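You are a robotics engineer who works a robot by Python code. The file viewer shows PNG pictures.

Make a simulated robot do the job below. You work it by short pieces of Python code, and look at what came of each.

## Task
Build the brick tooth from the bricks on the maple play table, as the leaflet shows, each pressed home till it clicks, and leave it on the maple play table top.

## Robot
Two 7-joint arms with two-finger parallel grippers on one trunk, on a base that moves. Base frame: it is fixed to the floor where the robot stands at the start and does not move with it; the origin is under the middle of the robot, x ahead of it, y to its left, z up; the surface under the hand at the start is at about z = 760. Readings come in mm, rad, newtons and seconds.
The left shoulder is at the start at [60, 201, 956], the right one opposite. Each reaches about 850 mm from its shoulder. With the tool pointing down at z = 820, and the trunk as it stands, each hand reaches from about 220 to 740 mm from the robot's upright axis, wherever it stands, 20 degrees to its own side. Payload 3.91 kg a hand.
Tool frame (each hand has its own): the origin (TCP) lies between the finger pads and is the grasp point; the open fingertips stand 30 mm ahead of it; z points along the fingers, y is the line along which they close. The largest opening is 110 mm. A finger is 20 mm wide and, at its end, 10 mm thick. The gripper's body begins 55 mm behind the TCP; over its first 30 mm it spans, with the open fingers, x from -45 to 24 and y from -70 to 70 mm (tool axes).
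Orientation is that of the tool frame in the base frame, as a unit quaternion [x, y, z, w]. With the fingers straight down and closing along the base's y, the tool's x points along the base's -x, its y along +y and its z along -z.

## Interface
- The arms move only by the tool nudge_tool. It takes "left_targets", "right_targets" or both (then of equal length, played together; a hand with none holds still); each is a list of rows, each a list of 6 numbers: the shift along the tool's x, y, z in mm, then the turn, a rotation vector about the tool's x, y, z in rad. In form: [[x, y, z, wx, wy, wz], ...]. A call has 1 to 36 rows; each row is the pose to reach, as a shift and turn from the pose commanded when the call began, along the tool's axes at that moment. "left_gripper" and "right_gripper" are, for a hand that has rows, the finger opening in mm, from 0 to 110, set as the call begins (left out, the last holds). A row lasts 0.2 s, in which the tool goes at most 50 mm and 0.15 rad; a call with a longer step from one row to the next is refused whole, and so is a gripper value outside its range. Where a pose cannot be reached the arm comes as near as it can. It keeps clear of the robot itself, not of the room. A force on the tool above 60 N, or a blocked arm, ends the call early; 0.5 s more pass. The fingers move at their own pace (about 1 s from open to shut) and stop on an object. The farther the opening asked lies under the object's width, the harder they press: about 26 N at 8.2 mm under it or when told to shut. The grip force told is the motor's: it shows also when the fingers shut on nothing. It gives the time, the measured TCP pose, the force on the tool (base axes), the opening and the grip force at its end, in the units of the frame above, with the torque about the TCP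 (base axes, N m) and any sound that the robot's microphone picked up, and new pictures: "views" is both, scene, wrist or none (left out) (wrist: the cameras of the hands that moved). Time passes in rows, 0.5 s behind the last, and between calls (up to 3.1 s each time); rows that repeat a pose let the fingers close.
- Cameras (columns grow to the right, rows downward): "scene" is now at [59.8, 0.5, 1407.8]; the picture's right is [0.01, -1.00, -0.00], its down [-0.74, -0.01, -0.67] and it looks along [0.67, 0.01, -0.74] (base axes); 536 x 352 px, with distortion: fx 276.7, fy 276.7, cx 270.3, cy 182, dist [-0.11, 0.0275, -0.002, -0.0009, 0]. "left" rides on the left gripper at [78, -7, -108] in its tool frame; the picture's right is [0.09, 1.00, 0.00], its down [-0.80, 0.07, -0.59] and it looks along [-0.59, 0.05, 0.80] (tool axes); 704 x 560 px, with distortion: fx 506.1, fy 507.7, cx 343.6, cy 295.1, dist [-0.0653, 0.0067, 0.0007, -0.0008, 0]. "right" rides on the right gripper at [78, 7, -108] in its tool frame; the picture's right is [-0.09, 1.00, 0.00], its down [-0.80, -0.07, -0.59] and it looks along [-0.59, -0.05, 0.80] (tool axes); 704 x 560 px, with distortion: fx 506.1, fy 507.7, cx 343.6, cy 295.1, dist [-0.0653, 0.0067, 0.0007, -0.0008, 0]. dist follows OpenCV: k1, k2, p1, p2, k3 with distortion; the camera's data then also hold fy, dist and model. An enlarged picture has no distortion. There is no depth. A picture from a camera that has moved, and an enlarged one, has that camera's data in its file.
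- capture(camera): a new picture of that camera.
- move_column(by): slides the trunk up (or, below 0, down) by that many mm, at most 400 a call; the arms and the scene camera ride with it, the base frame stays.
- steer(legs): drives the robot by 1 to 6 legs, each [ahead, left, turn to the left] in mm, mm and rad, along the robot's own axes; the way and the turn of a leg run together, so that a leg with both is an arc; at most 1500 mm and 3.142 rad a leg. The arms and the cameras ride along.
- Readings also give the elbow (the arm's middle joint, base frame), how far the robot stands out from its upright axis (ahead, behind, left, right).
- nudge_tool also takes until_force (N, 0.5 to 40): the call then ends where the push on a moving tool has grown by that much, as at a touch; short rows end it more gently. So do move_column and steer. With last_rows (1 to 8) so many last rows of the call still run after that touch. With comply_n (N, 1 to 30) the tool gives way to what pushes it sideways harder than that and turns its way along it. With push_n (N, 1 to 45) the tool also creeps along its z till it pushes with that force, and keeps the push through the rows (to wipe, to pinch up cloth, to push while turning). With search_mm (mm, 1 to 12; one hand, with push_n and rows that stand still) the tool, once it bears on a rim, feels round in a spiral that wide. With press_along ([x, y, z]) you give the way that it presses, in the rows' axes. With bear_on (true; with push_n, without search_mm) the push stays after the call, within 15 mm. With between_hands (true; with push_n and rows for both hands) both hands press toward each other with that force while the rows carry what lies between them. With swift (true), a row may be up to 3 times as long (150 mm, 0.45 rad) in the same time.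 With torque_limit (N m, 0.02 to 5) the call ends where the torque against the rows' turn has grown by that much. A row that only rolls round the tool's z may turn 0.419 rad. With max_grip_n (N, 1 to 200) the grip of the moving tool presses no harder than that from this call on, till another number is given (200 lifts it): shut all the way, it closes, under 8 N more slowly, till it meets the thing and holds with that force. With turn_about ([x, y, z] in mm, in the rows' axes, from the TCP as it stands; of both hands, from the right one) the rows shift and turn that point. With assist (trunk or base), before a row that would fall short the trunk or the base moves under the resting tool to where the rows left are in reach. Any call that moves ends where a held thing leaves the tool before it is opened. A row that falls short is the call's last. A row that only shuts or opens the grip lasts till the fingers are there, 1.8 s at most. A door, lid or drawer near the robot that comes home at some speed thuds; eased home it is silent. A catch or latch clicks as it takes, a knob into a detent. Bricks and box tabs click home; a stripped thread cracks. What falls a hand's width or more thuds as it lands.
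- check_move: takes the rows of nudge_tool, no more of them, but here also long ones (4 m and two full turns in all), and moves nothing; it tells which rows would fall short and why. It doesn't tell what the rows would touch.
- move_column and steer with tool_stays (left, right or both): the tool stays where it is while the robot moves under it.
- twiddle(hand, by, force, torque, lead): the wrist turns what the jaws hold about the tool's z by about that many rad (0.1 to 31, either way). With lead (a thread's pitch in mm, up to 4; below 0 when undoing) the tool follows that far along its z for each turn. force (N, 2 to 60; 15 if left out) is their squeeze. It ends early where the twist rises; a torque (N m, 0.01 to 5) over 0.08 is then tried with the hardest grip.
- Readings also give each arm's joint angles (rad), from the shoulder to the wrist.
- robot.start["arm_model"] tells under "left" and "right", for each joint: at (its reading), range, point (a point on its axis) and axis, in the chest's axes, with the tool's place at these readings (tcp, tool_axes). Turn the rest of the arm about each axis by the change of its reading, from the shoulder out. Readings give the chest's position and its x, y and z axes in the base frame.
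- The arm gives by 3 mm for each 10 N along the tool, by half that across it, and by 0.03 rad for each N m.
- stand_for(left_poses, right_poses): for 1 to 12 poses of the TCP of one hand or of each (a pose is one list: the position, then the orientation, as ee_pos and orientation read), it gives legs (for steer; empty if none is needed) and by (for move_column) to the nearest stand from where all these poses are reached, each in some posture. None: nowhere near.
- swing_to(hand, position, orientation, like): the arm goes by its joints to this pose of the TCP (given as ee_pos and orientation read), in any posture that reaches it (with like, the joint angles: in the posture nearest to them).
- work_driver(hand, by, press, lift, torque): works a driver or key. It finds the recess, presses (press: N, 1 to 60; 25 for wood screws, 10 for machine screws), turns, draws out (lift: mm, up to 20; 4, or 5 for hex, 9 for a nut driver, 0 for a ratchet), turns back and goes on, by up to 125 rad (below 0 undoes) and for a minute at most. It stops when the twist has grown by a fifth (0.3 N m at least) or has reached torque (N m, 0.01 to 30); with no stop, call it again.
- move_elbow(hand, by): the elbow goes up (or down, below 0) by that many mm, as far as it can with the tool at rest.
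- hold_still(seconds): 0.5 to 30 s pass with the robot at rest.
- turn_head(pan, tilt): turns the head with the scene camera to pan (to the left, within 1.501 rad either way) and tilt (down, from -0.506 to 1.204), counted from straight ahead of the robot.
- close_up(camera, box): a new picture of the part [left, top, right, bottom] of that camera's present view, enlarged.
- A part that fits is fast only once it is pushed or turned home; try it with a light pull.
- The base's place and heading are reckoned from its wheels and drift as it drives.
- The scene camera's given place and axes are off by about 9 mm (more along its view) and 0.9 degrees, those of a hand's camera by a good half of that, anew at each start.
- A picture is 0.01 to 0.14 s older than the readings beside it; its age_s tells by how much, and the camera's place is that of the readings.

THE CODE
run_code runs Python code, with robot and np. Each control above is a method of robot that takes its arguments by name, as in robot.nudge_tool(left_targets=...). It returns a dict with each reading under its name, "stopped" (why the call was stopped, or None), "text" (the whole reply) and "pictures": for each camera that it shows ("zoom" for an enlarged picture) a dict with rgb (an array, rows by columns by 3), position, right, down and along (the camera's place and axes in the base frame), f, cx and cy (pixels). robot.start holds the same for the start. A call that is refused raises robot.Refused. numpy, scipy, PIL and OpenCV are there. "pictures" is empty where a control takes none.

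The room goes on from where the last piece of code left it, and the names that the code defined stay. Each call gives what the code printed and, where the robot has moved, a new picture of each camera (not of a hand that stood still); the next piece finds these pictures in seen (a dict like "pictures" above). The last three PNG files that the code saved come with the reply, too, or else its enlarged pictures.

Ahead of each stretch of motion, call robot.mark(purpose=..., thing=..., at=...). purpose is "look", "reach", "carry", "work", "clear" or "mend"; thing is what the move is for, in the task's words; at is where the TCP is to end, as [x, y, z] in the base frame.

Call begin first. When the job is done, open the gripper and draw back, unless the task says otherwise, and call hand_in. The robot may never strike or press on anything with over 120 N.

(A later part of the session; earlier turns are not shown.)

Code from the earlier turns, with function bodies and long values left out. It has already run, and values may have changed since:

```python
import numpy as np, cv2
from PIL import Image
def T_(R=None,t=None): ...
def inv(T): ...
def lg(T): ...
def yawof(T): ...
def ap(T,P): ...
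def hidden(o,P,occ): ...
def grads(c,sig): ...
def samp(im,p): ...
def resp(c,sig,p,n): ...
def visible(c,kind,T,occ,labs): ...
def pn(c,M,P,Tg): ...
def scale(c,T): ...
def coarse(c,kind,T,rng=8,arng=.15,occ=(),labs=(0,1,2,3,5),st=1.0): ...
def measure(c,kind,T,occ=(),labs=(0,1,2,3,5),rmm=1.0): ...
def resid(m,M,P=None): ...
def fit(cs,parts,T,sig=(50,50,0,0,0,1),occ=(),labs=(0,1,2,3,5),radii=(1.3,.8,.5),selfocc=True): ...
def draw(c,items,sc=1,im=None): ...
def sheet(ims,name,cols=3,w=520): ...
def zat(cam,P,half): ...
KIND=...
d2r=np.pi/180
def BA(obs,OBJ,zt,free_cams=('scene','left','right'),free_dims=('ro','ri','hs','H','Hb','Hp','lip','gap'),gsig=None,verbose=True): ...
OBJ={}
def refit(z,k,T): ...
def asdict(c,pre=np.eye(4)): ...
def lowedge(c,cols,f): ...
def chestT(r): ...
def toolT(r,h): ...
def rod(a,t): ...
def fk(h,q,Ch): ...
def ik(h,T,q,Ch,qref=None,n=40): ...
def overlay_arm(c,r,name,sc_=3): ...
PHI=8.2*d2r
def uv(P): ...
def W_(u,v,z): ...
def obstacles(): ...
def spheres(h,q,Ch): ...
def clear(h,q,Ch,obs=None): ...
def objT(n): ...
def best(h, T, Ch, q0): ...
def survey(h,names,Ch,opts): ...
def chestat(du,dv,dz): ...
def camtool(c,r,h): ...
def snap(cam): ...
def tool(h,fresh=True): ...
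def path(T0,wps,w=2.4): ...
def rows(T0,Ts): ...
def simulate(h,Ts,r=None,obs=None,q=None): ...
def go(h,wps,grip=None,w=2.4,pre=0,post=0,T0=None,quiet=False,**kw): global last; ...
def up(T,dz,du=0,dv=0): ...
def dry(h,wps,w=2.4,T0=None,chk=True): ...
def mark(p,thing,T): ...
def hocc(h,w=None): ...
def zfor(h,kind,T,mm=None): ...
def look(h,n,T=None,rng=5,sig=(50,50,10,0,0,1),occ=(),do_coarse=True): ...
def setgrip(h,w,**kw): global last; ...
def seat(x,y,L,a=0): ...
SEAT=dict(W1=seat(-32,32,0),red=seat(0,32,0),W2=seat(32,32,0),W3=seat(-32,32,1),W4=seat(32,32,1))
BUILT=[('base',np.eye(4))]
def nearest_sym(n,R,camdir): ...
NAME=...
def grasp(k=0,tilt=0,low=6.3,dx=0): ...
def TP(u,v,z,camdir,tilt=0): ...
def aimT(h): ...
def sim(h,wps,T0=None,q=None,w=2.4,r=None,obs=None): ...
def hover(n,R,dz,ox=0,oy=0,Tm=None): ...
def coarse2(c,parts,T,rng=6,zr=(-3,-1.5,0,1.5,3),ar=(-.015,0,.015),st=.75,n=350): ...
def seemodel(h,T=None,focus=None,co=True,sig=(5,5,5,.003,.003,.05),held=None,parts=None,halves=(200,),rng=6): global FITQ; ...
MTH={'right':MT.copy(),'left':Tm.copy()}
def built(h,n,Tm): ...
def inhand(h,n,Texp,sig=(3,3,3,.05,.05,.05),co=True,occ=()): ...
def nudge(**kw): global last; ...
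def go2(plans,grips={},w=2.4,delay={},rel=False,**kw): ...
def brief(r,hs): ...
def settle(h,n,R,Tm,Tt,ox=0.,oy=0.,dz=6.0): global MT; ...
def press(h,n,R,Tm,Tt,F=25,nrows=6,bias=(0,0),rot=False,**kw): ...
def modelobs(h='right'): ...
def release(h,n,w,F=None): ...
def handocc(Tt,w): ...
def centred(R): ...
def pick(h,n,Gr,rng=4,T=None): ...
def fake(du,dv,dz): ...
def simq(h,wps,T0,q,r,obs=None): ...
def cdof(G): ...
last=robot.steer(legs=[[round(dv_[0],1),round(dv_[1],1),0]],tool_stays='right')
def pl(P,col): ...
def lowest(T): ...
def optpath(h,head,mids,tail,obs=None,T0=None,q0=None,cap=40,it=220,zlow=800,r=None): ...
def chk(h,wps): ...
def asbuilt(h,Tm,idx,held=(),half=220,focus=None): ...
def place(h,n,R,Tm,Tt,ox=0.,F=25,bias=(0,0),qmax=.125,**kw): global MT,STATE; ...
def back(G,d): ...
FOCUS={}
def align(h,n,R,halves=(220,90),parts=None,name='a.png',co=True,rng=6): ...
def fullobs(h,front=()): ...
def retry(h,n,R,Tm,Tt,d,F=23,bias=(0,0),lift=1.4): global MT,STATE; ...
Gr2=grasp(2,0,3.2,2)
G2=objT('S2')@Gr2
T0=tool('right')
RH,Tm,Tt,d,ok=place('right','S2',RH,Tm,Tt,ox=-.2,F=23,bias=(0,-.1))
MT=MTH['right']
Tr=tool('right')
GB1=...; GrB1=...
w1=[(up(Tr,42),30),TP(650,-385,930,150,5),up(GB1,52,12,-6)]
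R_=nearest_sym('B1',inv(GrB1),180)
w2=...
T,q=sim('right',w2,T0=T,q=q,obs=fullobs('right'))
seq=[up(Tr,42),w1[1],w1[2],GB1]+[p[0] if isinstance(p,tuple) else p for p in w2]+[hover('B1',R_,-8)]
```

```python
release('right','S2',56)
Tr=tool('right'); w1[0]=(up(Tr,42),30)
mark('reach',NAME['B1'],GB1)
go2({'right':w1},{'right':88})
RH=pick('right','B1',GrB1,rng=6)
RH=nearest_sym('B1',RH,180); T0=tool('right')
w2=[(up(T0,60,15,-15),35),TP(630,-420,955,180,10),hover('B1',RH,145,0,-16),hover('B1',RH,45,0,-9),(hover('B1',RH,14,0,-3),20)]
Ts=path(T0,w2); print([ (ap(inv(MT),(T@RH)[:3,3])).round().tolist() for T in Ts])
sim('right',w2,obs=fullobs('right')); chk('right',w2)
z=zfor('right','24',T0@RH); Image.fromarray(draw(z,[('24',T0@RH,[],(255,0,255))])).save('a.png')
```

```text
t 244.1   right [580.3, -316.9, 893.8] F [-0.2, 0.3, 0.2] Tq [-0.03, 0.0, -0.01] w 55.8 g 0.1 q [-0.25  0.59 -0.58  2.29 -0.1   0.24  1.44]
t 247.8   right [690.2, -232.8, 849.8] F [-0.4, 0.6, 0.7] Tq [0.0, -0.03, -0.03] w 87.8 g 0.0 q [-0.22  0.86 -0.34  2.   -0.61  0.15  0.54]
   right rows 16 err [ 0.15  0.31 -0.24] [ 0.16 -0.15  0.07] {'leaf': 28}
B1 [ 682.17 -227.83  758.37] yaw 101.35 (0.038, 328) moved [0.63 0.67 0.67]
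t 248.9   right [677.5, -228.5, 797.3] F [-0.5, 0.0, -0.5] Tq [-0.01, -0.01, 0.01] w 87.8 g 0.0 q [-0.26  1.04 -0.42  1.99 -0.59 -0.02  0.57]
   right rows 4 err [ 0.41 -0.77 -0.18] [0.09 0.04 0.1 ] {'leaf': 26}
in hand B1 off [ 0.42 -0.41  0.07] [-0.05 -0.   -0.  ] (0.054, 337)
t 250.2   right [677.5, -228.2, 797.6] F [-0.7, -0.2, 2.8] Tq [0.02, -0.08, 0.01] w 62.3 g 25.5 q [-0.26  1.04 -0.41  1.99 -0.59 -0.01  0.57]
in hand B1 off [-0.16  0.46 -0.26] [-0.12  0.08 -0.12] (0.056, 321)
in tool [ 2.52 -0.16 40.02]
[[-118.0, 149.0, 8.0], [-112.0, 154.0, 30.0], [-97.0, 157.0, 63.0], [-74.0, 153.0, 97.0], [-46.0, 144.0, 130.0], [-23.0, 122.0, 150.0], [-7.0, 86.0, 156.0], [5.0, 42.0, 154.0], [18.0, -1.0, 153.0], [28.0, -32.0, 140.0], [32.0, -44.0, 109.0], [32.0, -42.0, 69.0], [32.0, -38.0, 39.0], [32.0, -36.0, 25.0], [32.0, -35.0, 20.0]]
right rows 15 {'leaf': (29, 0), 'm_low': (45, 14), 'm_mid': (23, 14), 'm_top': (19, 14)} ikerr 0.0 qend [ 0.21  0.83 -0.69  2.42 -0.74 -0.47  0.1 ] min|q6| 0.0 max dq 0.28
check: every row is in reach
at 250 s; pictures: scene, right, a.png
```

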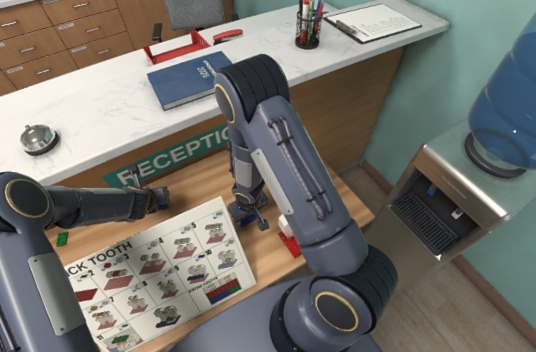

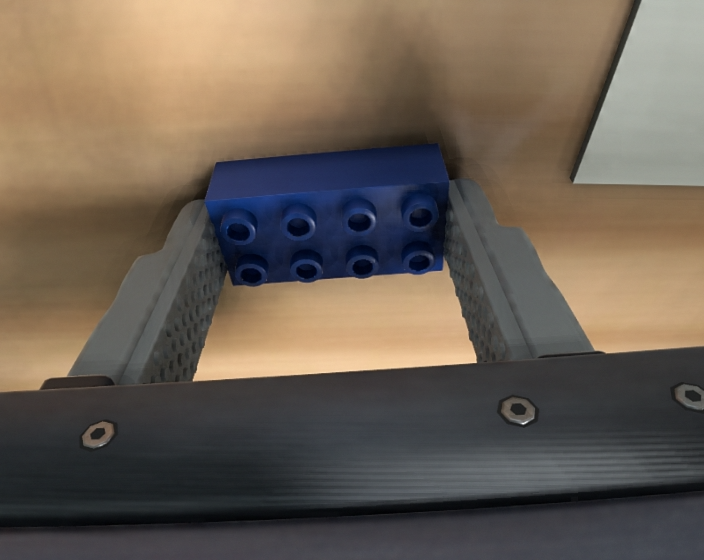

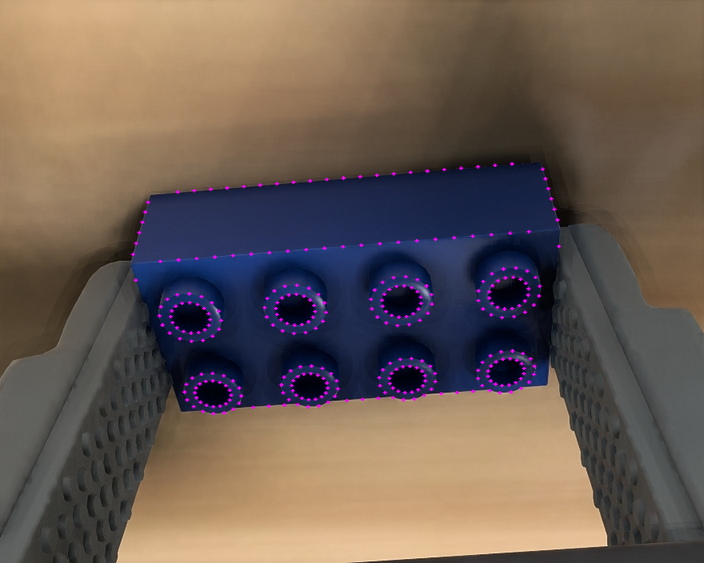

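```python
mark('carry',NAME['B1'],hover('B1',RH,0))
go2({'right':w2})
FOCUS['B1']=(np.array([5,-25,6.]),(300,150),None)
RH,Tm,Tt,d=align('right','B1',RH,rng=7)
```

```text
t 253.6   right [519.7, -403.4, 819.0] F [0.9, -1.0, 0.3] Tq [0.02, 0.0, 0.03] w 62.3 g 26.2 q [ 0.23  0.82 -0.66  2.43 -0.69 -0.46  0.05]
   right rows 15 err [-0.08 -0.77  0.82] [-0.02 -0.05  0.03] {}
model moved [-0.09  2.97 -0.45] [-0.07 -0.18  0.05] (0.086, 831)
in hand B1 off [-0.05 -0.05  0.04] [0.01 0.12 0.09] (0.05, 320)
brick vs seat (mm) [ 0.82 -5.82 13.56] deg [0.13 0.33 0.02]
at 254 s; pictures: scene, right, a.png
```

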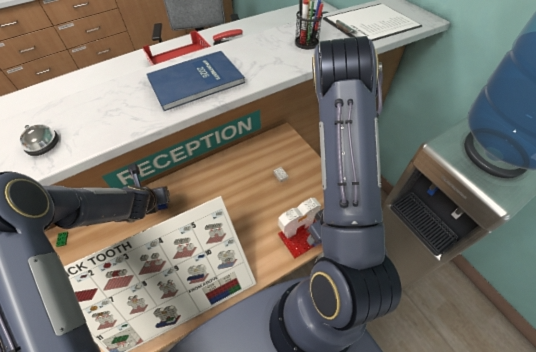

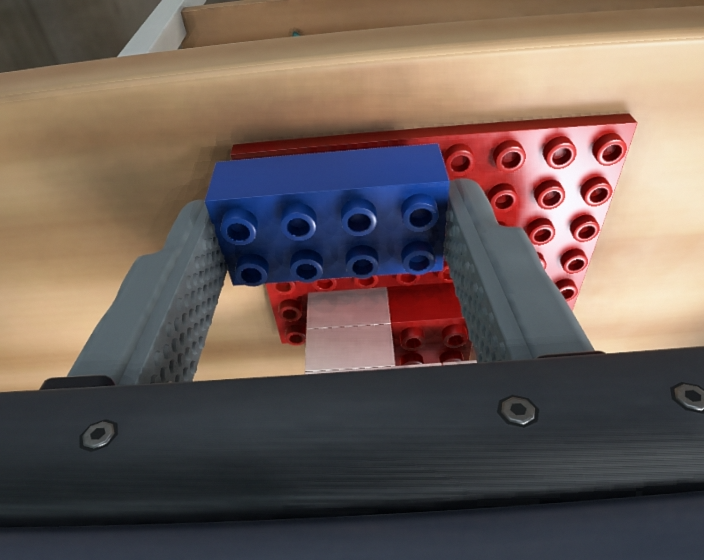

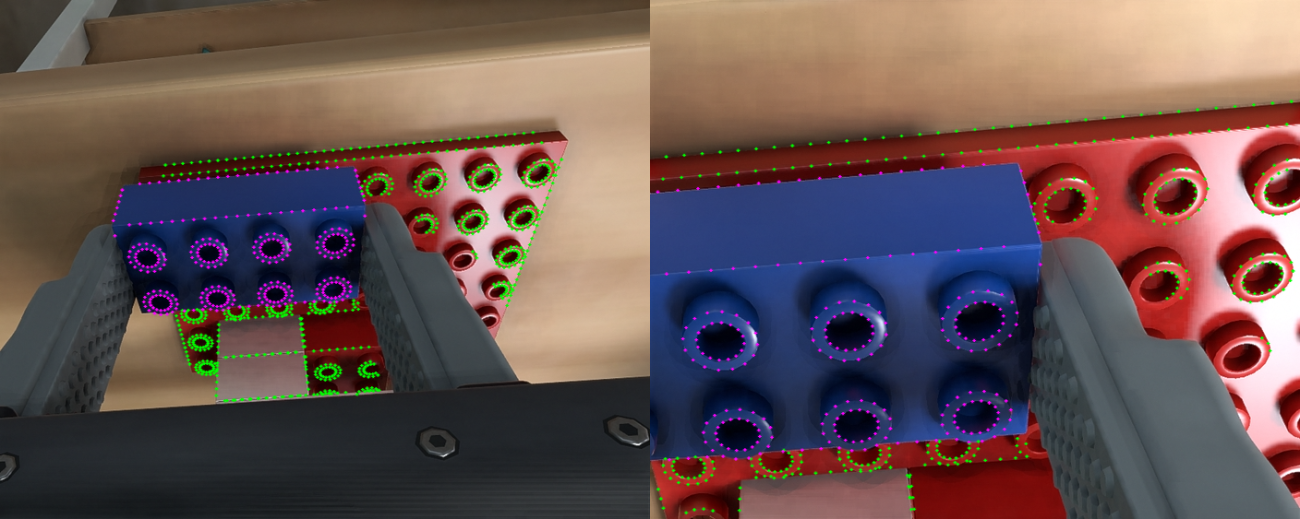

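```python
RH,Tm,Tt,d,ok=place('right','B1',RH,Tm,Tt,F=30,bias=(0,-.1))
```

```text
t 254.7   right [523.2, -401.4, 809.2] F [0.1, -0.2, -0.7] Tq [-0.01, -0.02, -0.02] w 62.3 g 26.5 q [ 0.22  0.86 -0.65  2.4  -0.66 -0.47  0.05]
model moved [-0.41  0.51  0.81] [ 0.19 -0.05 -0.01] (0.074, 862)
in hand B1 off [-0.03 -0.03  0.01] [-0.1   0.05  0.07] (0.047, 320)
brick vs seat (mm) [ 0.11 -0.61  5.28] deg [-0.35  0.08  0.1 ]
t 256.0   right [523.3, -402.2, 806.3] F [-1.8, -1.1, 28.4] Tq [-0.03, -0.13, 0.03] w 62.7 g 26.2 q [ 0.22  0.88 -0.65  2.4  -0.65 -0.48  0.04]
model moved [ 0.13 -0.64  0.41] [-0.06  0.13 -0.07] (0.074, 867)
in hand B1 off [-0.02  0.13  0.58] [ 0.6   0.23 -0.01] (0.048, 321)
brick vs seat (mm) [-0.6  -0.7   4.05] deg [ 0.56  0.03 -0.  ]
NO CLICK
at 256 s; pictures: scene, right, a.png
```

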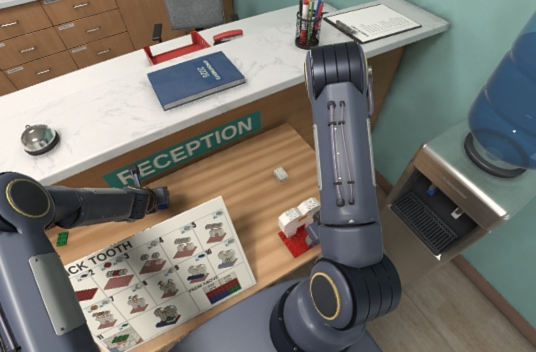

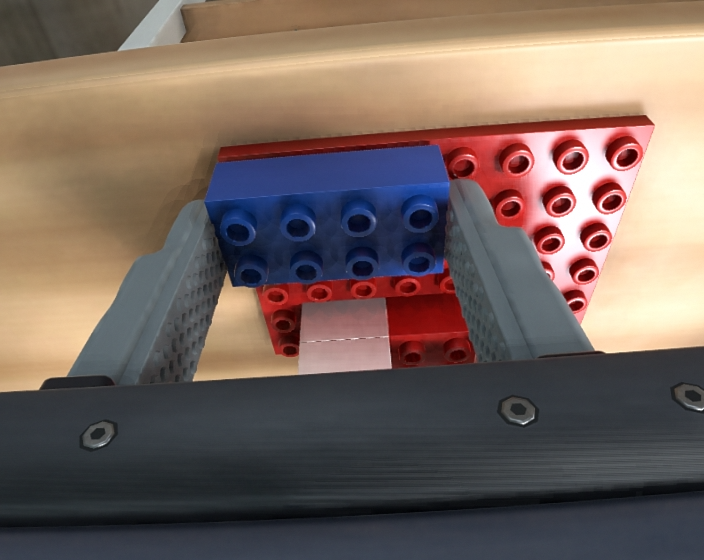

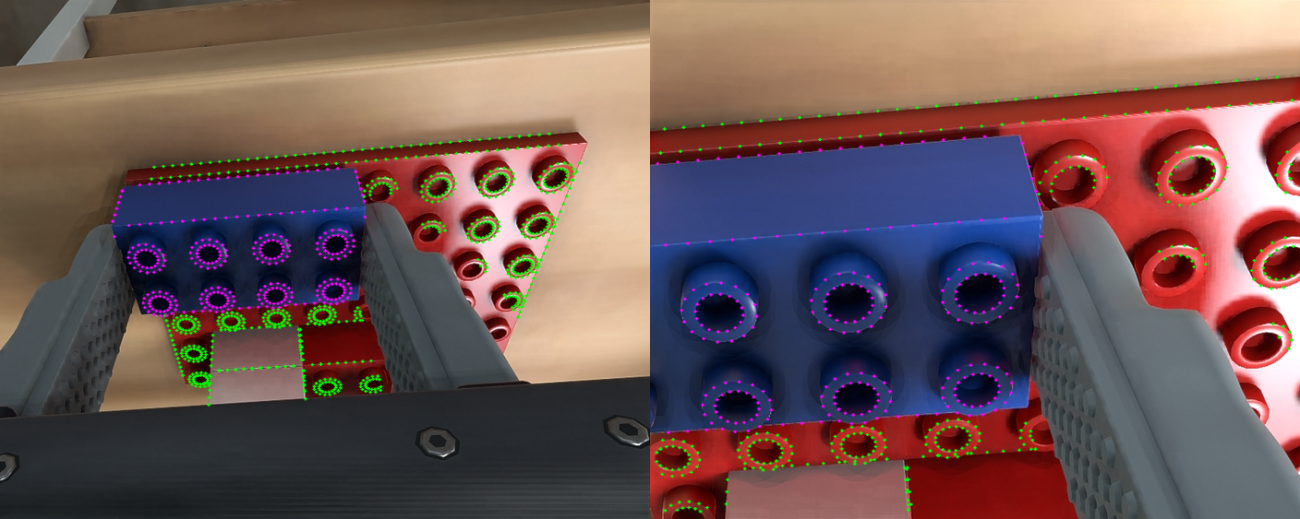

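```python
RH,Tm,Tt,d,ok=retry('right','B1',RH,Tm,Tt,d,F=28,lift=1.8)
```

```text
t 256.8   right [524.4, -402.1, 811.1] F [-1.0, 0.1, -0.2] Tq [-0.03, 0.0, -0.01] w 62.4 g 26.1 q [ 0.22  0.86 -0.65  2.4  -0.66 -0.46  0.05]
model moved [-0.37  0.6   0.02] [ 0.07  0.01 -0.22] (0.073, 852)
in hand B1 off [-0.02 -0.03  0.01] [-0.03  0.03  0.  ] (0.051, 321)
brick vs seat (mm) [0.49 0.66 6.11] deg [-0.05  0.2   0.25]
t 258.2   right [526.7, -401.0, 807.3] F [2.3, -2.4, 28.4] Tq [-0.04, -0.08, 0.04] w 62.4 g 26.3 q [ 0.22  0.88 -0.65  2.4  -0.65 -0.48  0.04]
model moved [ 0.97 -0.85 -0.9 ] [-0.02 -0.1  -0.02] (0.07, 874)
in hand B1 off [-0.01 -0.13  0.26] [-0.88  0.08 -0.03] (0.05, 321)
brick vs seat (mm) [-0.12  1.07  4.11] deg [-0.41  0.08  0.16]
NO CLICK
at 258 s; pictures: scene, a.png
```

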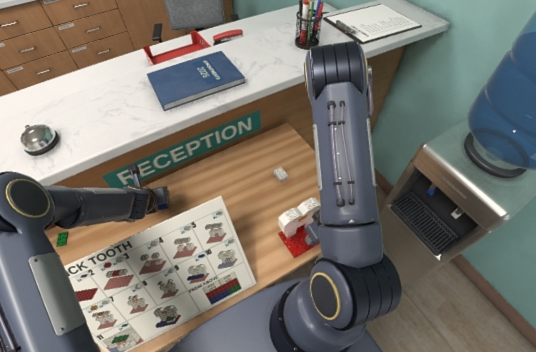

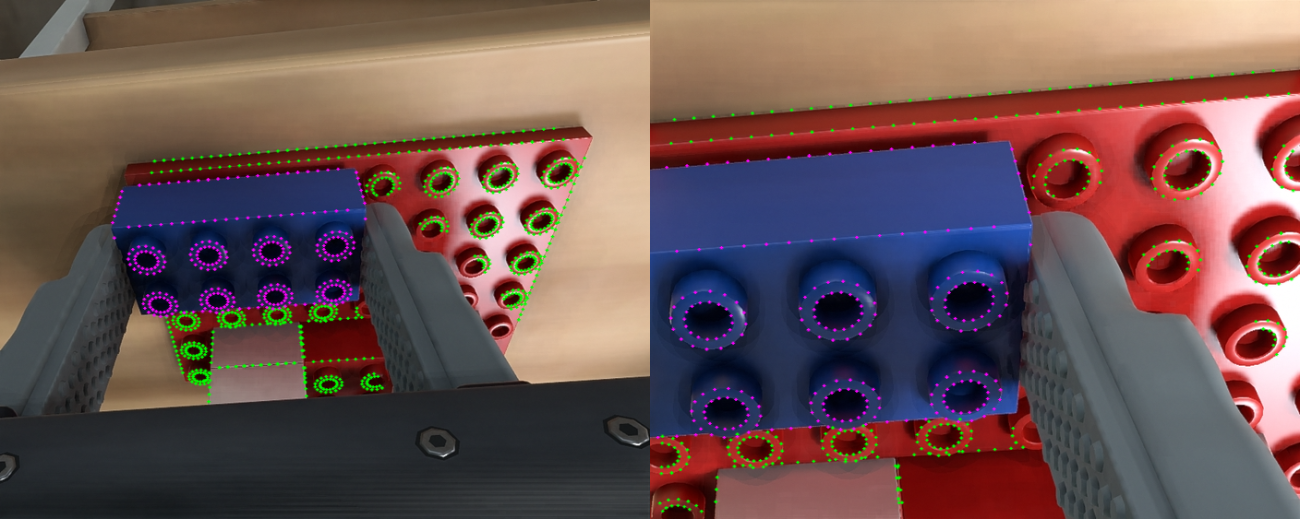

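```python
def feel(h,n,R,Tm,Tt,d,deep,keep=1.2,gain=1.15):
    global MT
    A=T_(None,[0,0,-deep])@Tt; dv=-gain*Tm[:3,:3]@np.array([d[0],d[1],0])
    T1=T_(None,[0,0,-keep])@Tt; T2=T_(None,dv/2)@T1; T3=T_(None,dv)@T1
    mark('mend',NAME[n],hover(n,R,0,0,0,Tm))
    nudge(**{h+'_targets':rows(A,([T1] if abs(deep-keep)>1 else [])+[T2,T3])}); brief(last,[h])
    MT=Tm; return align(h,n,R,rng=3)
RH,Tm,Tt,d=feel('right','B1',RH,Tm,Tt,d,.29*28.4)
```

```text
t 258.9   right [523.6, -401.6, 807.1] F [0.8, -0.2, 1.5] Tq [-0.01, -0.04, -0.02] w 62.4 g 26.9 q [ 0.22  0.87 -0.64  2.4  -0.65 -0.48  0.04]
model moved [-0.95 -0.31 -0.05] [-0.06  0.09  0.27] (0.07, 865)
in hand B1 off [-0.01 -0.03  0.05] [-0.   -0.02  0.02] (0.053, 319)
brick vs seat (mm) [0.04 0.06 3.23] deg [-0.61  0.22  0.06]
at 259 s; pictures: scene, a.png
```

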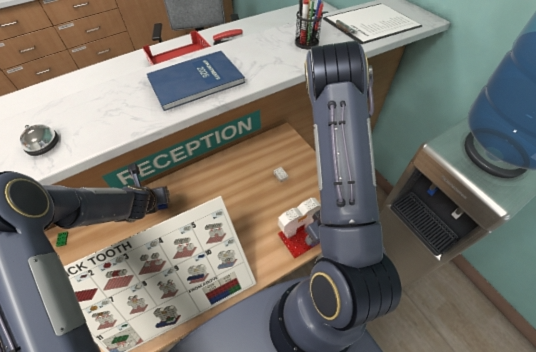

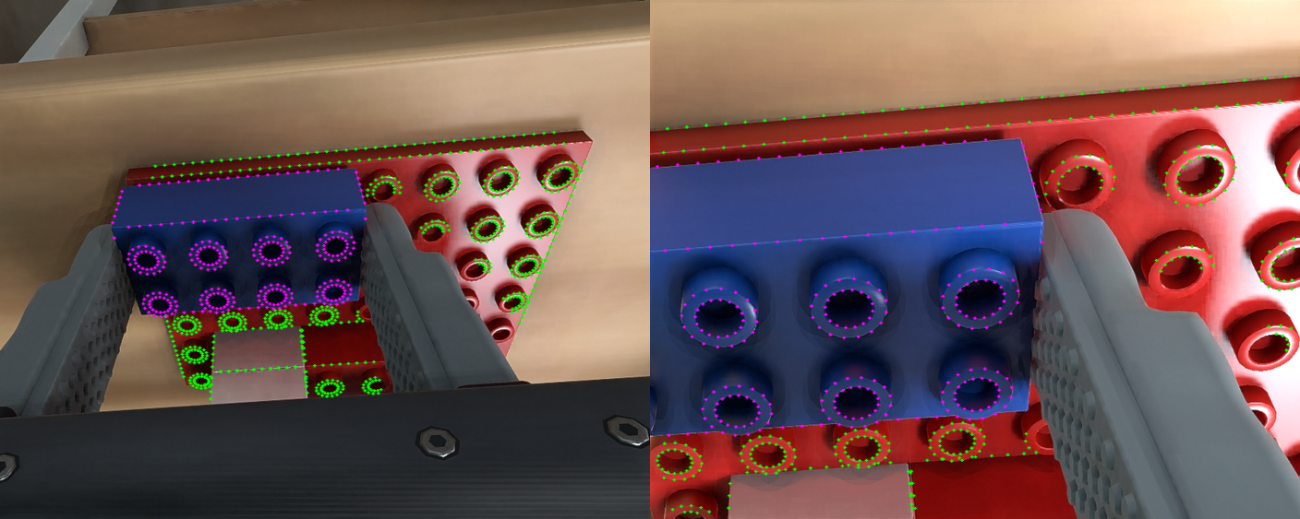

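```python
ok=press('right','B1',RH,Tm,Tt,F=28,bias=tuple(d[:2]))
MT=Tm; RH,Tm,Tt,d=align('right','B1',RH,rng=3); print(ok,RH[:3,3])
```

```text
t 260.3   right [522.9, -400.2, 803.8] F [2.8, -1.3, 29.3] Tq [0.04, -0.09, 0.02] w 62.4 g 25.8 q [ 0.23  0.9  -0.65  2.4  -0.64 -0.51  0.03]
  > heard: click
model moved [-0.06  1.24 -0.01] [ 0.11 -0.01 -0.15] (0.069, 786)
in hand B1 off [-0.01 -0.14  0.11] [-0.12  0.03  0.  ] (0.052, 321)
brick vs seat (mm) [-0.   -0.06  0.07] deg [-0.25  0.07  0.08]
True [ 2.61 -0.   38.92]
at 260 s; pictures: scene, right, a.png
```

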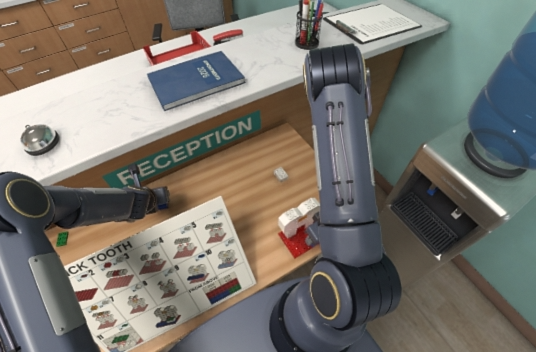

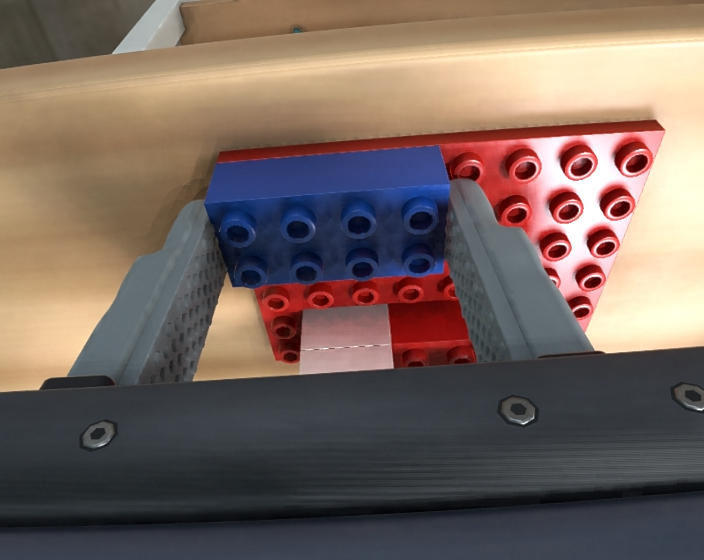

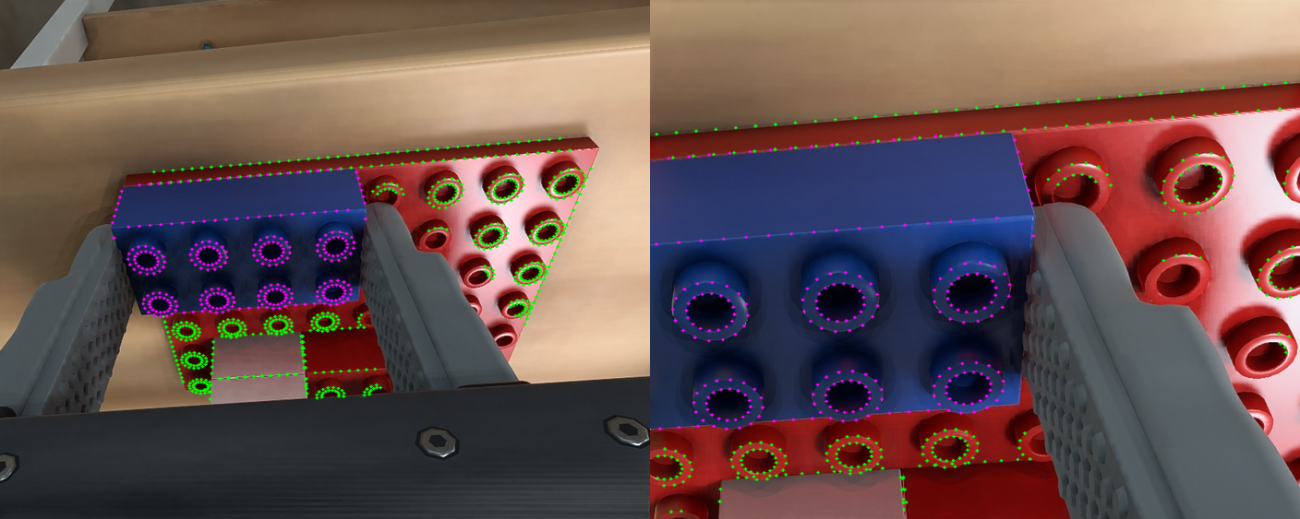

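```python
import inspect
print(BUILT, SEAT.keys(), OBJ.keys())
print(np.round(Tm,2)); print(np.round(tool('right'),2)); print(np.round(tool('left'),2))
```

```text
[('base', array([[1., 0., 0., 0.],
       [0., 1., 0., 0.],
       [0., 0., 1., 0.],
       [0., 0., 0., 1.]])), ('22', array([[  1. ,   0. ,   0. , -32. ],
       [  0. ,   1. ,   0. ,  32. ],
       [  0. ,   0. ,   1. ,   6.4],
       [  0. ,   0. ,   0. ,   1. ]])), ('22', array([[ 1. ,  0. ,  0. ,  0. ],
       [ 0. ,  1. ,  0. , 32. ],
       [ 0. ,  0. ,  1. ,  6.4],
       [ 0. ,  0. ,  0. ,  1. ]])), ('22', array([[ 1. ,  0. ,  0. , 32. ],
       [ 0. ,  1. ,  0. , 32. ],
       [ 0. ,  0. ,  1. ,  6.4],
       [ 0. ,  0. ,  0. ,  1. ]])), ('22', array([[  1. ,   0. ,   0. , -32. ],
       [  0. ,   1. ,   0. ,  32. ],
       [  0. ,   0. ,   1. ,  25.6],
       [  0. ,   0. ,   0. ,   1. ]])), ('22', array([[ 1. ,  0. ,  0. , 32. ],
       [ 0. ,  1. ,  0. , 32. ],
       [ 0. ,  0. ,  1. , 25.6],
       [ 0. ,  0. ,  0. ,  1. ]])), ('23', array([[  1. ,   0. ,   0. , -24. ],
       [  0. ,   1. ,   0. ,  32. ],
       [  0. ,   0. ,   1. ,  44.8],
       [  0. ,   0. ,   0. ,   1. ]])), ('23', array([[ 1. ,  0. ,  0. , 24. ],
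       [ 0. ,  1. ,  0. , 32. ],
       [ 0. ,  0. ,  1. , 44.8],
       [ 0. ,  0. ,  0. ,  1. ]])), ('24', array([[  1.,   0.,   0., -32.],
       [  0.,   1.,   0.,  32.],
       [  0.,   0.,   1.,  64.],
       [  0.,   0.,   0.,   1.]])), ('24', array([[ 1.,  0.,  0., 32.],
       [ 0.,  1.,  0., 32.],
       [ 0.,  0.,  1., 64.],
       [ 0.,  0.,  0.,  1.]])), ('23', array([[  1. ,   0. ,   0. , -40. ],
       [  0. ,   1. ,   0. ,  32. ],
       [  0. ,   0. ,   1. ,  83.2],
       [  0. ,   0. ,   0. ,   1. ]])), ('22', array([[ 1. ,  0. ,  0. ,  0. ],
       [ 0. ,  1. ,  0. , 32. ],
       [ 0. ,  0. ,  1. , 83.2],
       [ 0. ,  0. ,  0. ,  1. ]])), ('23', array([[ 1. ,  0. ,  0. , 40. ],
       [ 0. ,  1. ,  0. , 32. ],
       [ 0. ,  0. ,  1. , 83.2],
       [ 0. ,  0. ,  0. ,  1. ]])), ('sl', array([[  1. ,   0. ,   0. , -16. ],
       [  0. ,   1. ,   0. ,  32. ],
       [  0. ,   0. ,   1. , 102.4],
       [  0. ,   0. ,   0. ,   1. ]])), ('sl', array([[ -1. ,  -0. ,   0. ,  16. ],
       [  0. ,  -1. ,   0. ,  32. ],
       [  0. ,   0. ,   1. , 102.4],
       [  0. ,   0. ,   0. ,   1. ]])), ('sl', array([[  1. ,   0. ,   0. ,  48. ],
       [  0. ,   1. ,   0. ,  32. ],
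       [  0. ,   0. ,   1. , 102.4],
       [  0. ,   0. ,   0. ,   1. ]])), ('sl', array([[ -1. ,  -0. ,   0. , -48. ],
       [  0. ,  -1. ,   0. ,  32. ],
       [  0. ,   0. ,   1. , 102.4],
       [  0. ,   0. ,   0. ,   1. ]]))] dict_keys(['W1', 'red', 'W2', 'W3', 'W4', 'T2', 'T1', 'F1', 'F2', 'T4', 'ora', 'T5', 'S4', 'S1', 'S2', 'S3', 'B2', 'B1', 'T3', 'green']) dict_keys(['red', 'F1', 'T3', 'T2', 'W1', 'B1', 'S2', 'W3', 'T4', 'W4', 'S4', 'B2', 'T5', 'F2', 'green', 'S3', 'W2', 'S1', 'T1', 'base', 'ora'])
[[   0.13    0.99   -0.    556.11]
 [  -0.99    0.13    0.   -365.8 ]
 [   0.      0.      1.    757.88]
 [   0.      0.      0.      1.  ]]
[[  -0.98   -0.13    0.18  524.35]
 [  -0.13    0.99    0.02 -402.06]
 [  -0.18   -0.01   -0.98  803.16]
 [   0.      0.      0.      1.  ]]
[[  0.77  -0.16   0.61 834.68]
 [ -0.13  -0.99  -0.1   21.53]
 [  0.62  -0.    -0.79 836.08]
 [  0.     0.     0.     1.  ]]
at 260 s; pictures: none, as the robot has not moved
```

```python
built('right','B1',Tm)
print(OBJ['T3'], uv(objT('T3')[:3,3]), (yawof(objT('T3'))-PHI)/d2r)
print({n:np.round(uv(objT(n)[:3,3])) for n in ['B2','green','T3']})
Tn=tool('right'); print(uv(Tn[:3,3]), cdof(Tn))
obs=fullobs('right')
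for k in (1,3):
  for tl in (10,):
    Gr3=grasp(k,tl*d2r,6.8,0); G3=objT('T3')@Gr3
    print(k,tl,'camdir',cdof(G3), uv(G3[:3,3]))
    wps=[up(Tn,45,-8),up(Tn,145,-16),TP(630,-470,950,(180+cdof(G3)%360)/2,10),back(G3,45)]
    T,q=sim('right',wps,obs=obs)
    T,q=sim('right',[G3],T0=T,q=q,obs=obs)
    print(np.round(q,2))
r=snap('scene'); 
Image.fromarray(seen['scene']['rgb']).resize((1072,704)).save('a.png')
```

```text
[ 795.36 -399.91    0.14] [ 730.19 -509.27  757.7 ] -0.06815422473830937
{'B2': array([ 854., -106.,  758.]), 'green': array([891., 239., 758.]), 'T3': array([ 730., -509.,  758.])}
[ 461.64 -472.74  803.16] 179.61489007046669
1 10 camdir 269.93184577526165 [ 730.18 -514.79  797.55]
right rows 17 {'slab': (46, 16), 'm_low': (43, 0), 'm_mid': (19, 0), 'm_top': (18, 0)} ikerr 0.0 qend [ 0.71  0.99  0.42  1.29 -0.65  0.92 -1.65] min|q6| 0.07 max dq 0.34
right rows 4 {'slab': (48, 0)} ikerr 0.0 qend [ 0.71  1.09  0.39  1.26 -0.68  0.85 -1.63] min|q6| 0.85 max dq 0.03
[ 0.71  1.09  0.39  1.26 -0.68  0.85 -1.63]
3 10 camdir 89.93184577526168 [ 730.2  -503.74  797.55]
right rows 17 {'slab': (47, 16), 'm_low': (43, 0), 'm_mid': (19, 0), 'm_top': (18, 0)} ikerr 0.0 qend [ 0.04  0.99 -0.43  1.45 -0.26  0.62  1.53] min|q6| 0.06 max dq 0.26
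right rows 4 {'slab': (49, 0)} ikerr 0.0 qend [ 0.09  1.1  -0.42  1.4  -0.26  0.55  1.52] min|q6| 0.55 max dq 0.03
[ 0.09  1.1  -0.42  1.4  -0.26  0.55  1.52]
at 260 s; pictures: a.png
```

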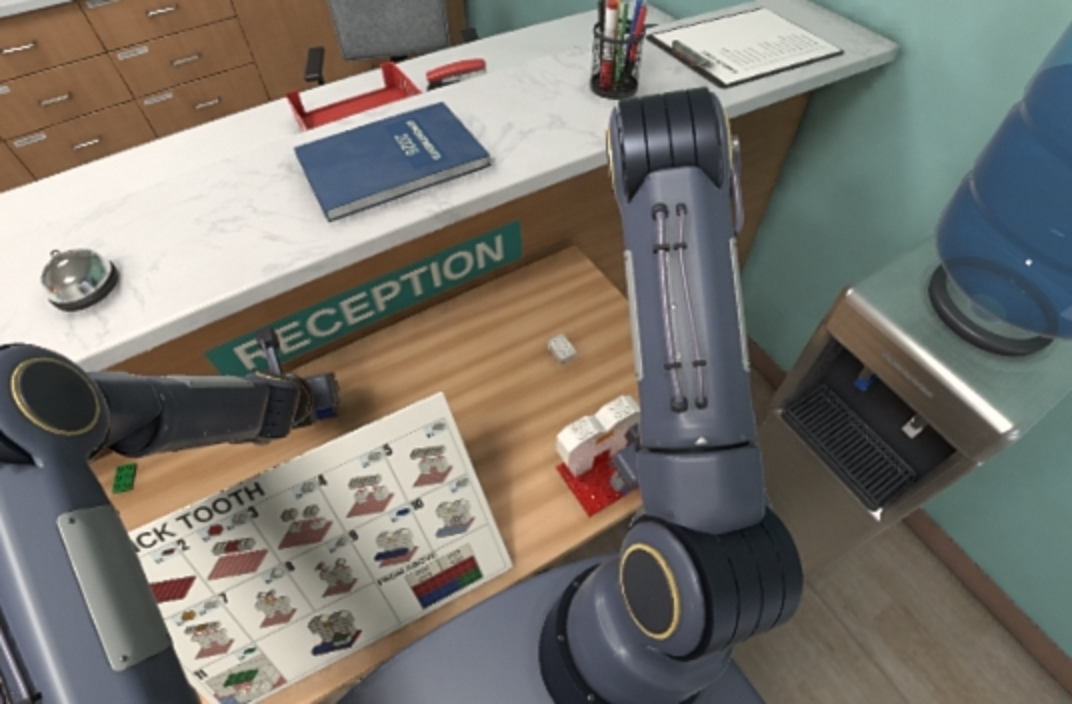

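```python
r=robot.close_up(camera='scene',box=[140,240,265,340]); Image.fromarray(r['pictures']['zoom']['rgb']).save('a.png')
r=robot.close_up(camera='scene',box=[60,280,160,352]); Image.fromarray(r['pictures']['zoom']['rgb']).save('b.png')
```

```text
at 260 s; pictures: a.png, b.png
```

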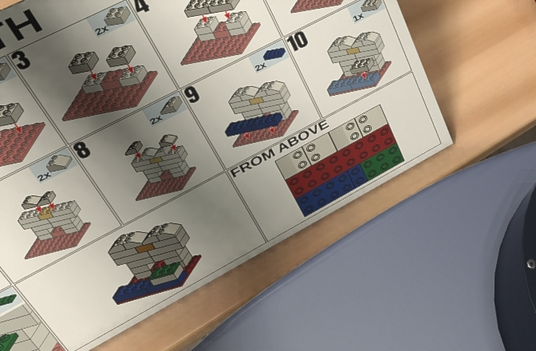

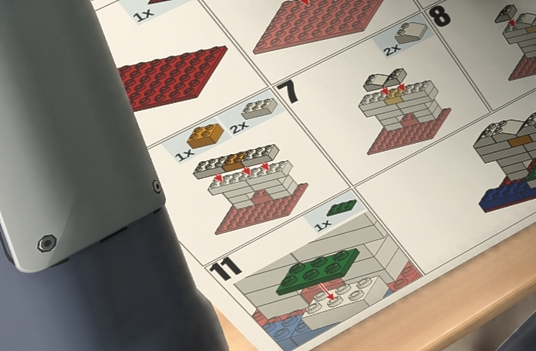

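```python
Gr3=grasp(1,10*d2r,6.8,0); G3=objT('T3')@Gr3
for mids in ([TP(630,-470,950,225,10)],[TP(560,-480,950,190,10),TP(660,-505,935,240,10)],[TP(640,-500,950,215,10)]):
    wps=[up(Tn,45,-8),up(Tn,145,-16)]+mids+[back(G3,45)]
    Ts=path(Tn,wps,2.4); c,e,qs=simulate('right',Ts,obs=obs)
    print(c,len(Ts)); print(np.round(qs,2))
```

```text
{'slab': (46, 16), 'm_low': (43, 0), 'm_mid': (19, 0), 'm_top': (18, 0)} 17
[[ 0.22  0.86 -0.65  2.41 -0.65 -0.48  0.04]
 [ 0.2   0.73 -0.67  2.46 -0.71 -0.4   0.05]
 [ 0.17  0.49 -0.66  2.51 -0.8  -0.2   0.08]
 [ 0.33  0.22 -0.42  2.52 -0.86  0.07  0.1 ]
 [ 0.57  0.13 -0.08  2.48 -0.68  0.24 -0.11]
 [ 0.59  0.16  0.01  2.39 -0.58  0.31 -0.27]
 [ 0.6   0.23  0.08  2.29 -0.53  0.38 -0.41]
 [ 0.61  0.3   0.15  2.18 -0.5   0.45 -0.54]
 [ 0.61  0.37  0.21  2.06 -0.49  0.53 -0.66]
 [ 0.62  0.45  0.26  1.95 -0.49  0.6  -0.79]
 [ 0.64  0.54  0.29  1.84 -0.51  0.65 -0.93]
 [ 0.67  0.63  0.32  1.74 -0.54  0.69 -1.07]
 [ 0.69  0.73  0.35  1.64 -0.57  0.74 -1.22]
 [ 0.71  0.82  0.38  1.52 -0.6   0.8  -1.37]
 [ 0.71  0.91  0.4   1.4  -0.62  0.86 -1.51]
 [ 0.71  0.97  0.41  1.32 -0.64  0.9  -1.61]
 [ 0.71  0.99  0.42  1.29 -0.65  0.92 -1.65]]
{'slab': (46, 17), 'm_low': (43, 0), 'm_mid': (20, 0), 'm_top': (18, 0)} 18
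[[ 0.22  0.86 -0.65  2.41 -0.65 -0.48  0.04]
 [ 0.2   0.72 -0.67  2.46 -0.71 -0.39  0.05]
 [ 0.17  0.47 -0.66  2.51 -0.81 -0.19  0.09]
 [ 0.34  0.22 -0.4   2.51 -0.84  0.09  0.09]
 [ 0.54  0.14 -0.09  2.45 -0.68  0.25 -0.05]
 [ 0.53  0.2  -0.02  2.33 -0.6   0.34 -0.13]
 [ 0.53  0.28  0.04  2.21 -0.55  0.4  -0.23]
 [ 0.57  0.33  0.11  2.12 -0.51  0.45 -0.38]
 [ 0.62  0.38  0.17  2.05 -0.49  0.5  -0.54]
 [ 0.66  0.43  0.23  1.97 -0.48  0.56 -0.69]
 [ 0.69  0.48  0.28  1.9  -0.49  0.62 -0.84]
 [ 0.71  0.53  0.32  1.81 -0.49  0.68 -0.98]
 [ 0.73  0.6   0.36  1.73 -0.51  0.74 -1.11]
 [ 0.73  0.69  0.38  1.63 -0.55  0.78 -1.24]
 [ 0.73  0.8   0.4   1.52 -0.59  0.83 -1.38]
 [ 0.73  0.9   0.41  1.4  -0.63  0.87 -1.51]
 [ 0.72  0.97  0.42  1.32 -0.65  0.91 -1.61]
 [ 0.72  1.    0.43  1.29 -0.66  0.92 -1.64]]
{'slab': (47, 16), 'm_low': (43, 0), 'm_mid': (19, 0), 'm_top': (18, 0)} 17
[[ 0.22  0.86 -0.65  2.41 -0.65 -0.48  0.04]
 [ 0.2   0.73 -0.67  2.46 -0.71 -0.4   0.05]
 [ 0.17  0.49 -0.66  2.51 -0.8  -0.2   0.08]
 [ 0.34  0.22 -0.4   2.52 -0.86  0.08  0.09]
 [ 0.59  0.14 -0.06  2.45 -0.66  0.25 -0.13]
 [ 0.61  0.2   0.04  2.33 -0.55  0.34 -0.3 ]
 [ 0.63  0.29  0.12  2.18 -0.5   0.43 -0.45]
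 [ 0.64  0.38  0.19  2.02 -0.48  0.53 -0.58]
 [ 0.65  0.47  0.24  1.88 -0.48  0.61 -0.72]
 [ 0.67  0.55  0.28  1.79 -0.49  0.66 -0.85]
 [ 0.69  0.63  0.31  1.71 -0.52  0.69 -0.98]
 [ 0.71  0.7   0.34  1.64 -0.54  0.73 -1.12]
 [ 0.72  0.78  0.37  1.55 -0.57  0.77 -1.25]
 [ 0.72  0.86  0.39  1.46 -0.61  0.82 -1.39]
 [ 0.72  0.93  0.41  1.37 -0.64  0.88 -1.52]
 [ 0.72  0.98  0.43  1.31 -0.65  0.91 -1.61]
 [ 0.72  1.    0.43  1.29 -0.66  0.92 -1.64]]
at 260 s; pictures: none, as the robot has not moved
```

```python
release('right','B1',73)
Tn=tool('right')
wps=[(up(Tn,45,-8),30),up(Tn,145,-16),TP(630,-470,955,225,10),back(G3,45)]
mark('clear',NAME['B1'],up(Tn,145,-16))
print(NAME)
mark('reach',NAME['T3'],G3)
go2({'right':wps})
z,T,ms=(snap('right'),)[0],None,None
z,T,ms=look('right','T3',rng=5)
Image.fromarray(draw(z,[(KIND['T3'],T,[],(0,255,0))])).save('a.png')
print(uv(T[:3,3]),(yawof(T)-PHI)/d2r)
```

```text
t 262.1   right [522.9, -400.7, 803.9] F [0.9, 0.3, 0.4] Tq [0.0, -0.03, -0.02] w 73.5 g 0.1 q [ 0.23  0.89 -0.65  2.4  -0.64 -0.5   0.03]
{'W1': 'white 2x2 brick', 'W2': 'white 2x2 brick', 'W3': 'white 2x2 brick', 'W4': 'white 2x2 brick', 'red': 'red 2x2 brick', 'ora': 'gold 2x2 brick', 'T1': 'white 2x3 brick', 'T2': 'white 2x3 brick', 'T3': 'white 2x3 brick', 'T4': 'white 2x3 brick', 'T5': 'white 2x3 brick', 'F1': 'white 2x4 brick', 'F2': 'white 2x4 brick', 'B1': 'blue 2x4 brick', 'B2': 'blue 2x4 brick', 'S1': 'white slope brick', 'S2': 'white slope brick', 'S3': 'white slope brick', 'S4': 'white slope brick', 'green': 'green 2x3 plate', 'base': 'red base plate'}
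t 266.6   right [798.1, -411.1, 842.5] F [-0.1, 0.3, -0.1] Tq [0.02, -0.02, -0.03] w 73.5 g 0.1 q [ 0.66  0.96  0.32  1.31 -0.55  0.88 -1.7 ]
   right rows 17 err [-2.12 -0.61 -0.15] [ 0.15 -0.17  0.01] {'slab': 46}
T3 [ 794.81 -397.15  758.52] yaw 8.07 (0.039, 250) moved [-0.55  2.76  0.82]
[ 730.04 -506.46  758.52] -0.12858623515619835
at 267 s; pictures: scene, right, a.png
```

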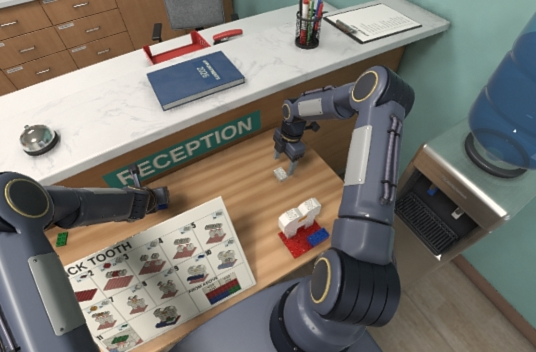

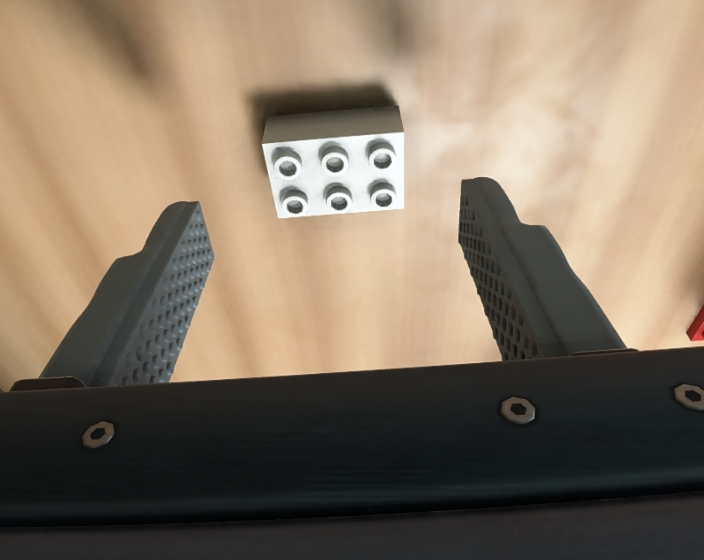

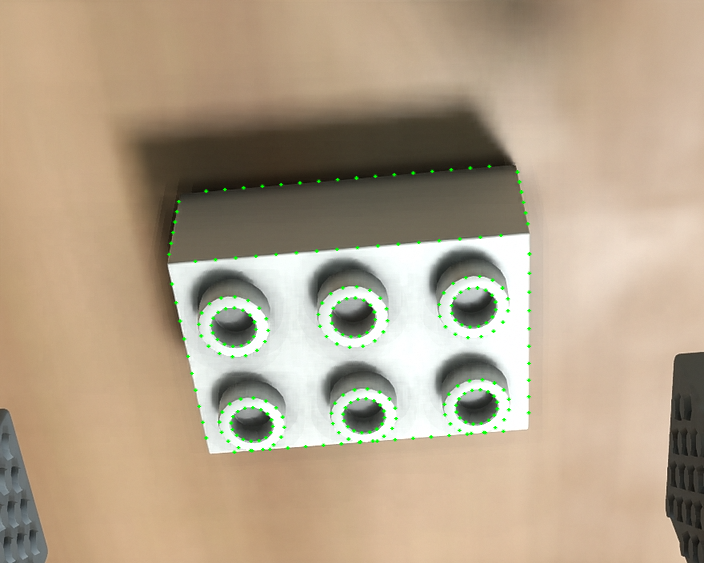

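```python
R3=pick('right','T3',Gr3,T=T)
print(np.round(lg(Gr3@R3),2))
GrB=grasp(2,-38*d2r,6.6,5)
snap('left'); z,TB2,ms=look('left','B2',rng=4)
Image.fromarray(draw(z,[(KIND['B2'],TB2,[],(0,255,0))])).save('a.png')
sim('left',[TB2@GrB],obs=fullobs('left'))
```

```text
T3 [ 794.82 -397.14  758.51] yaw 8.07 (0.04, 255) moved [-0.54  2.78  0.81]
t 267.8   right [796.6, -403.1, 798.2] F [-0.6, -0.2, 0.5] Tq [0.01, 0.0, 0.0] w 73.5 g 0.1 q [ 0.65  1.06  0.29  1.28 -0.57  0.81 -1.68]
   right rows 4 err [ 0.63 -0.87 -1.51] [-0.23  0.19 -0.12] {'slab': 63}
in hand T3 off [-0.32 -0.08 -0.37] [ 0.25 -0.26 -0.09] (0.043, 260)
t 269.2   right [796.3, -403.3, 798.1] F [0.0, 0.0, 0.0] Tq [0.01, 0.02, 0.0] w 46.5 g 25.7 q [ 0.65  1.06  0.29  1.28 -0.57  0.81 -1.68]
in hand T3 off [ 0.18 -0.59  0.25] [ 0.01 -0.34 -0.19] (0.047, 240)
in tool [ 2.17 -0.18 40.21]
[ 0.18 -0.67 -0.13  0.   -0.01 -0.  ]
B2 [859.44  17.31 759.44] yaw -9.13 (0.059, 331) moved [-0.58  0.33  1.74]
left rows 4 {'leaf': (22, 3), 'slab': (66, 0)} ikerr 0.0 qend [-0.12  1.31  0.04  1.43  0.75 -0.3   2.04] min|q6| 0.26 max dq 0.03
at 269 s; pictures: scene, right, a.png
```

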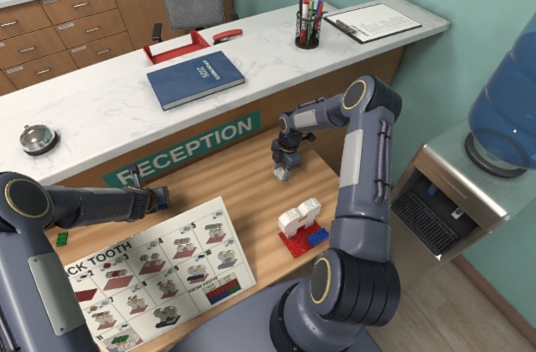

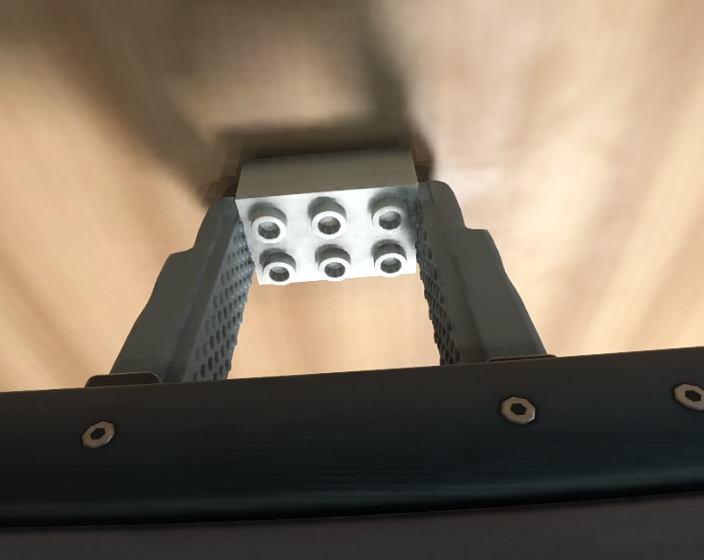

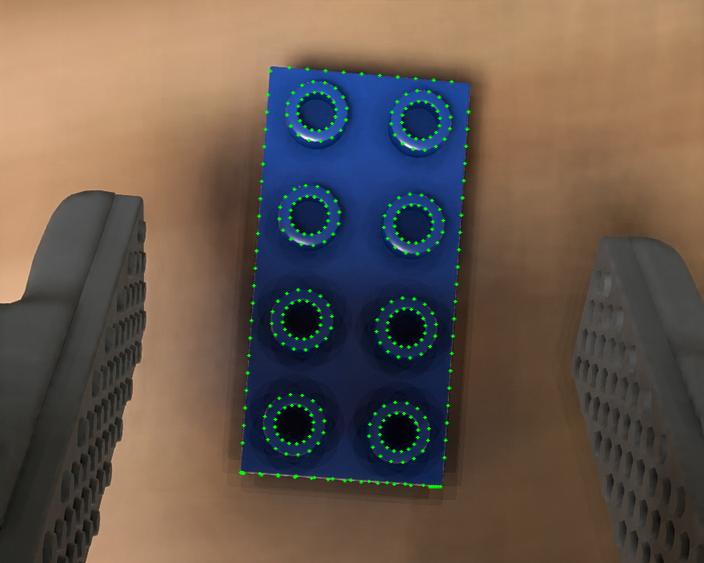

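```python
RB=pick('left','B2',GrB,T=TB2)
MT=MTH['left']
print('MT left',np.round(MTH['left'][:3,3],2),yawof(MTH['left'])/d2r,'right',np.round(MTH['right'][:3,3],2),yawof(MTH['right'])/d2r)
RB=nearest_sym('B2',RB,270)
GB=tool('left'); obsL=fullobs('left')
tail=[hover('B2',RB,150,25),hover('B2',RB,60,-12,-10),hover('B2',RB,14,-10,0)]
wpsB=optpath('left',[up(GB,45,-10)],[(770,-260,860,320,-38),(700,-470,950,275,-38)],tail,obs=obsL)
T,q=sim('left',wpsB,obs=obsL)
sim('left',[hover('B2',RB,0)],T0=T,q=q,obs=obsL)
```

```text
B2 [859.46  17.29 759.34] yaw -9.12 (0.05, 330) moved [-0.55  0.31  1.64]
t 270.4   left [836.3, 21.4, 794.8] F [0.9, -0.2, -0.4] Tq [-0.05, 0.02, 0.01] w 55.7 g 0.0 q [-0.11  1.31  0.05  1.44  0.75 -0.3   2.04]
   left rows 4 err [-1.28  0.07  1.35] [-0.11  0.01 -0.26] {'leaf': 22}
in hand B2 off [-0.65  0.24  0.86] [ 0.14  0.19 -0.14] (0.046, 341)
t 271.4   left [836.2, 21.9, 795.2] F [0.3, -0.4, 0.9] Tq [0.0, 0.0, -0.01] w 30.4 g 25.3 q [-0.11  1.31  0.04  1.44  0.76 -0.3   2.03]
in hand B2 off [ 0.1  -0.04 -0.21] [ 0.17 -0.03 -0.1 ] (0.048, 310)
in tool [-3.94  0.04 44.08]
MT left [ 553.82 -367.22  758.  ] -81.6248397425239 right [ 556.11 -365.8   757.88] -82.3118879983139
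[[791.0, -269.0, 856.0, 311.0, -32.0], [696.0, -506.0, 928.0, 280.0, -33.0]]
left rows 22 {'leaf': (19, 20), 'slab': (38, 6), 'm_low': (12, 21), 'm_mid': (7, 21), 'm_top': (14, 18)} ikerr 0.0 qend [-0.4   1.51  0.53  1.82  0.66 -0.38  1.33] min|q6| 0.02 max dq 0.24
left rows 3 {'leaf': (23, 0), 'm_low': (7, 2), 'm_mid': (6, 2), 'm_top': (17, 2)} ikerr 0.0 qend [-0.41  1.56  0.52  1.77  0.65 -0.38  1.33] min|q6| 0.38 max dq 0.02
at 271 s; pictures: scene, left, 1102_zoom.png, 1108_zoom.png, 1111_zoom.png
```

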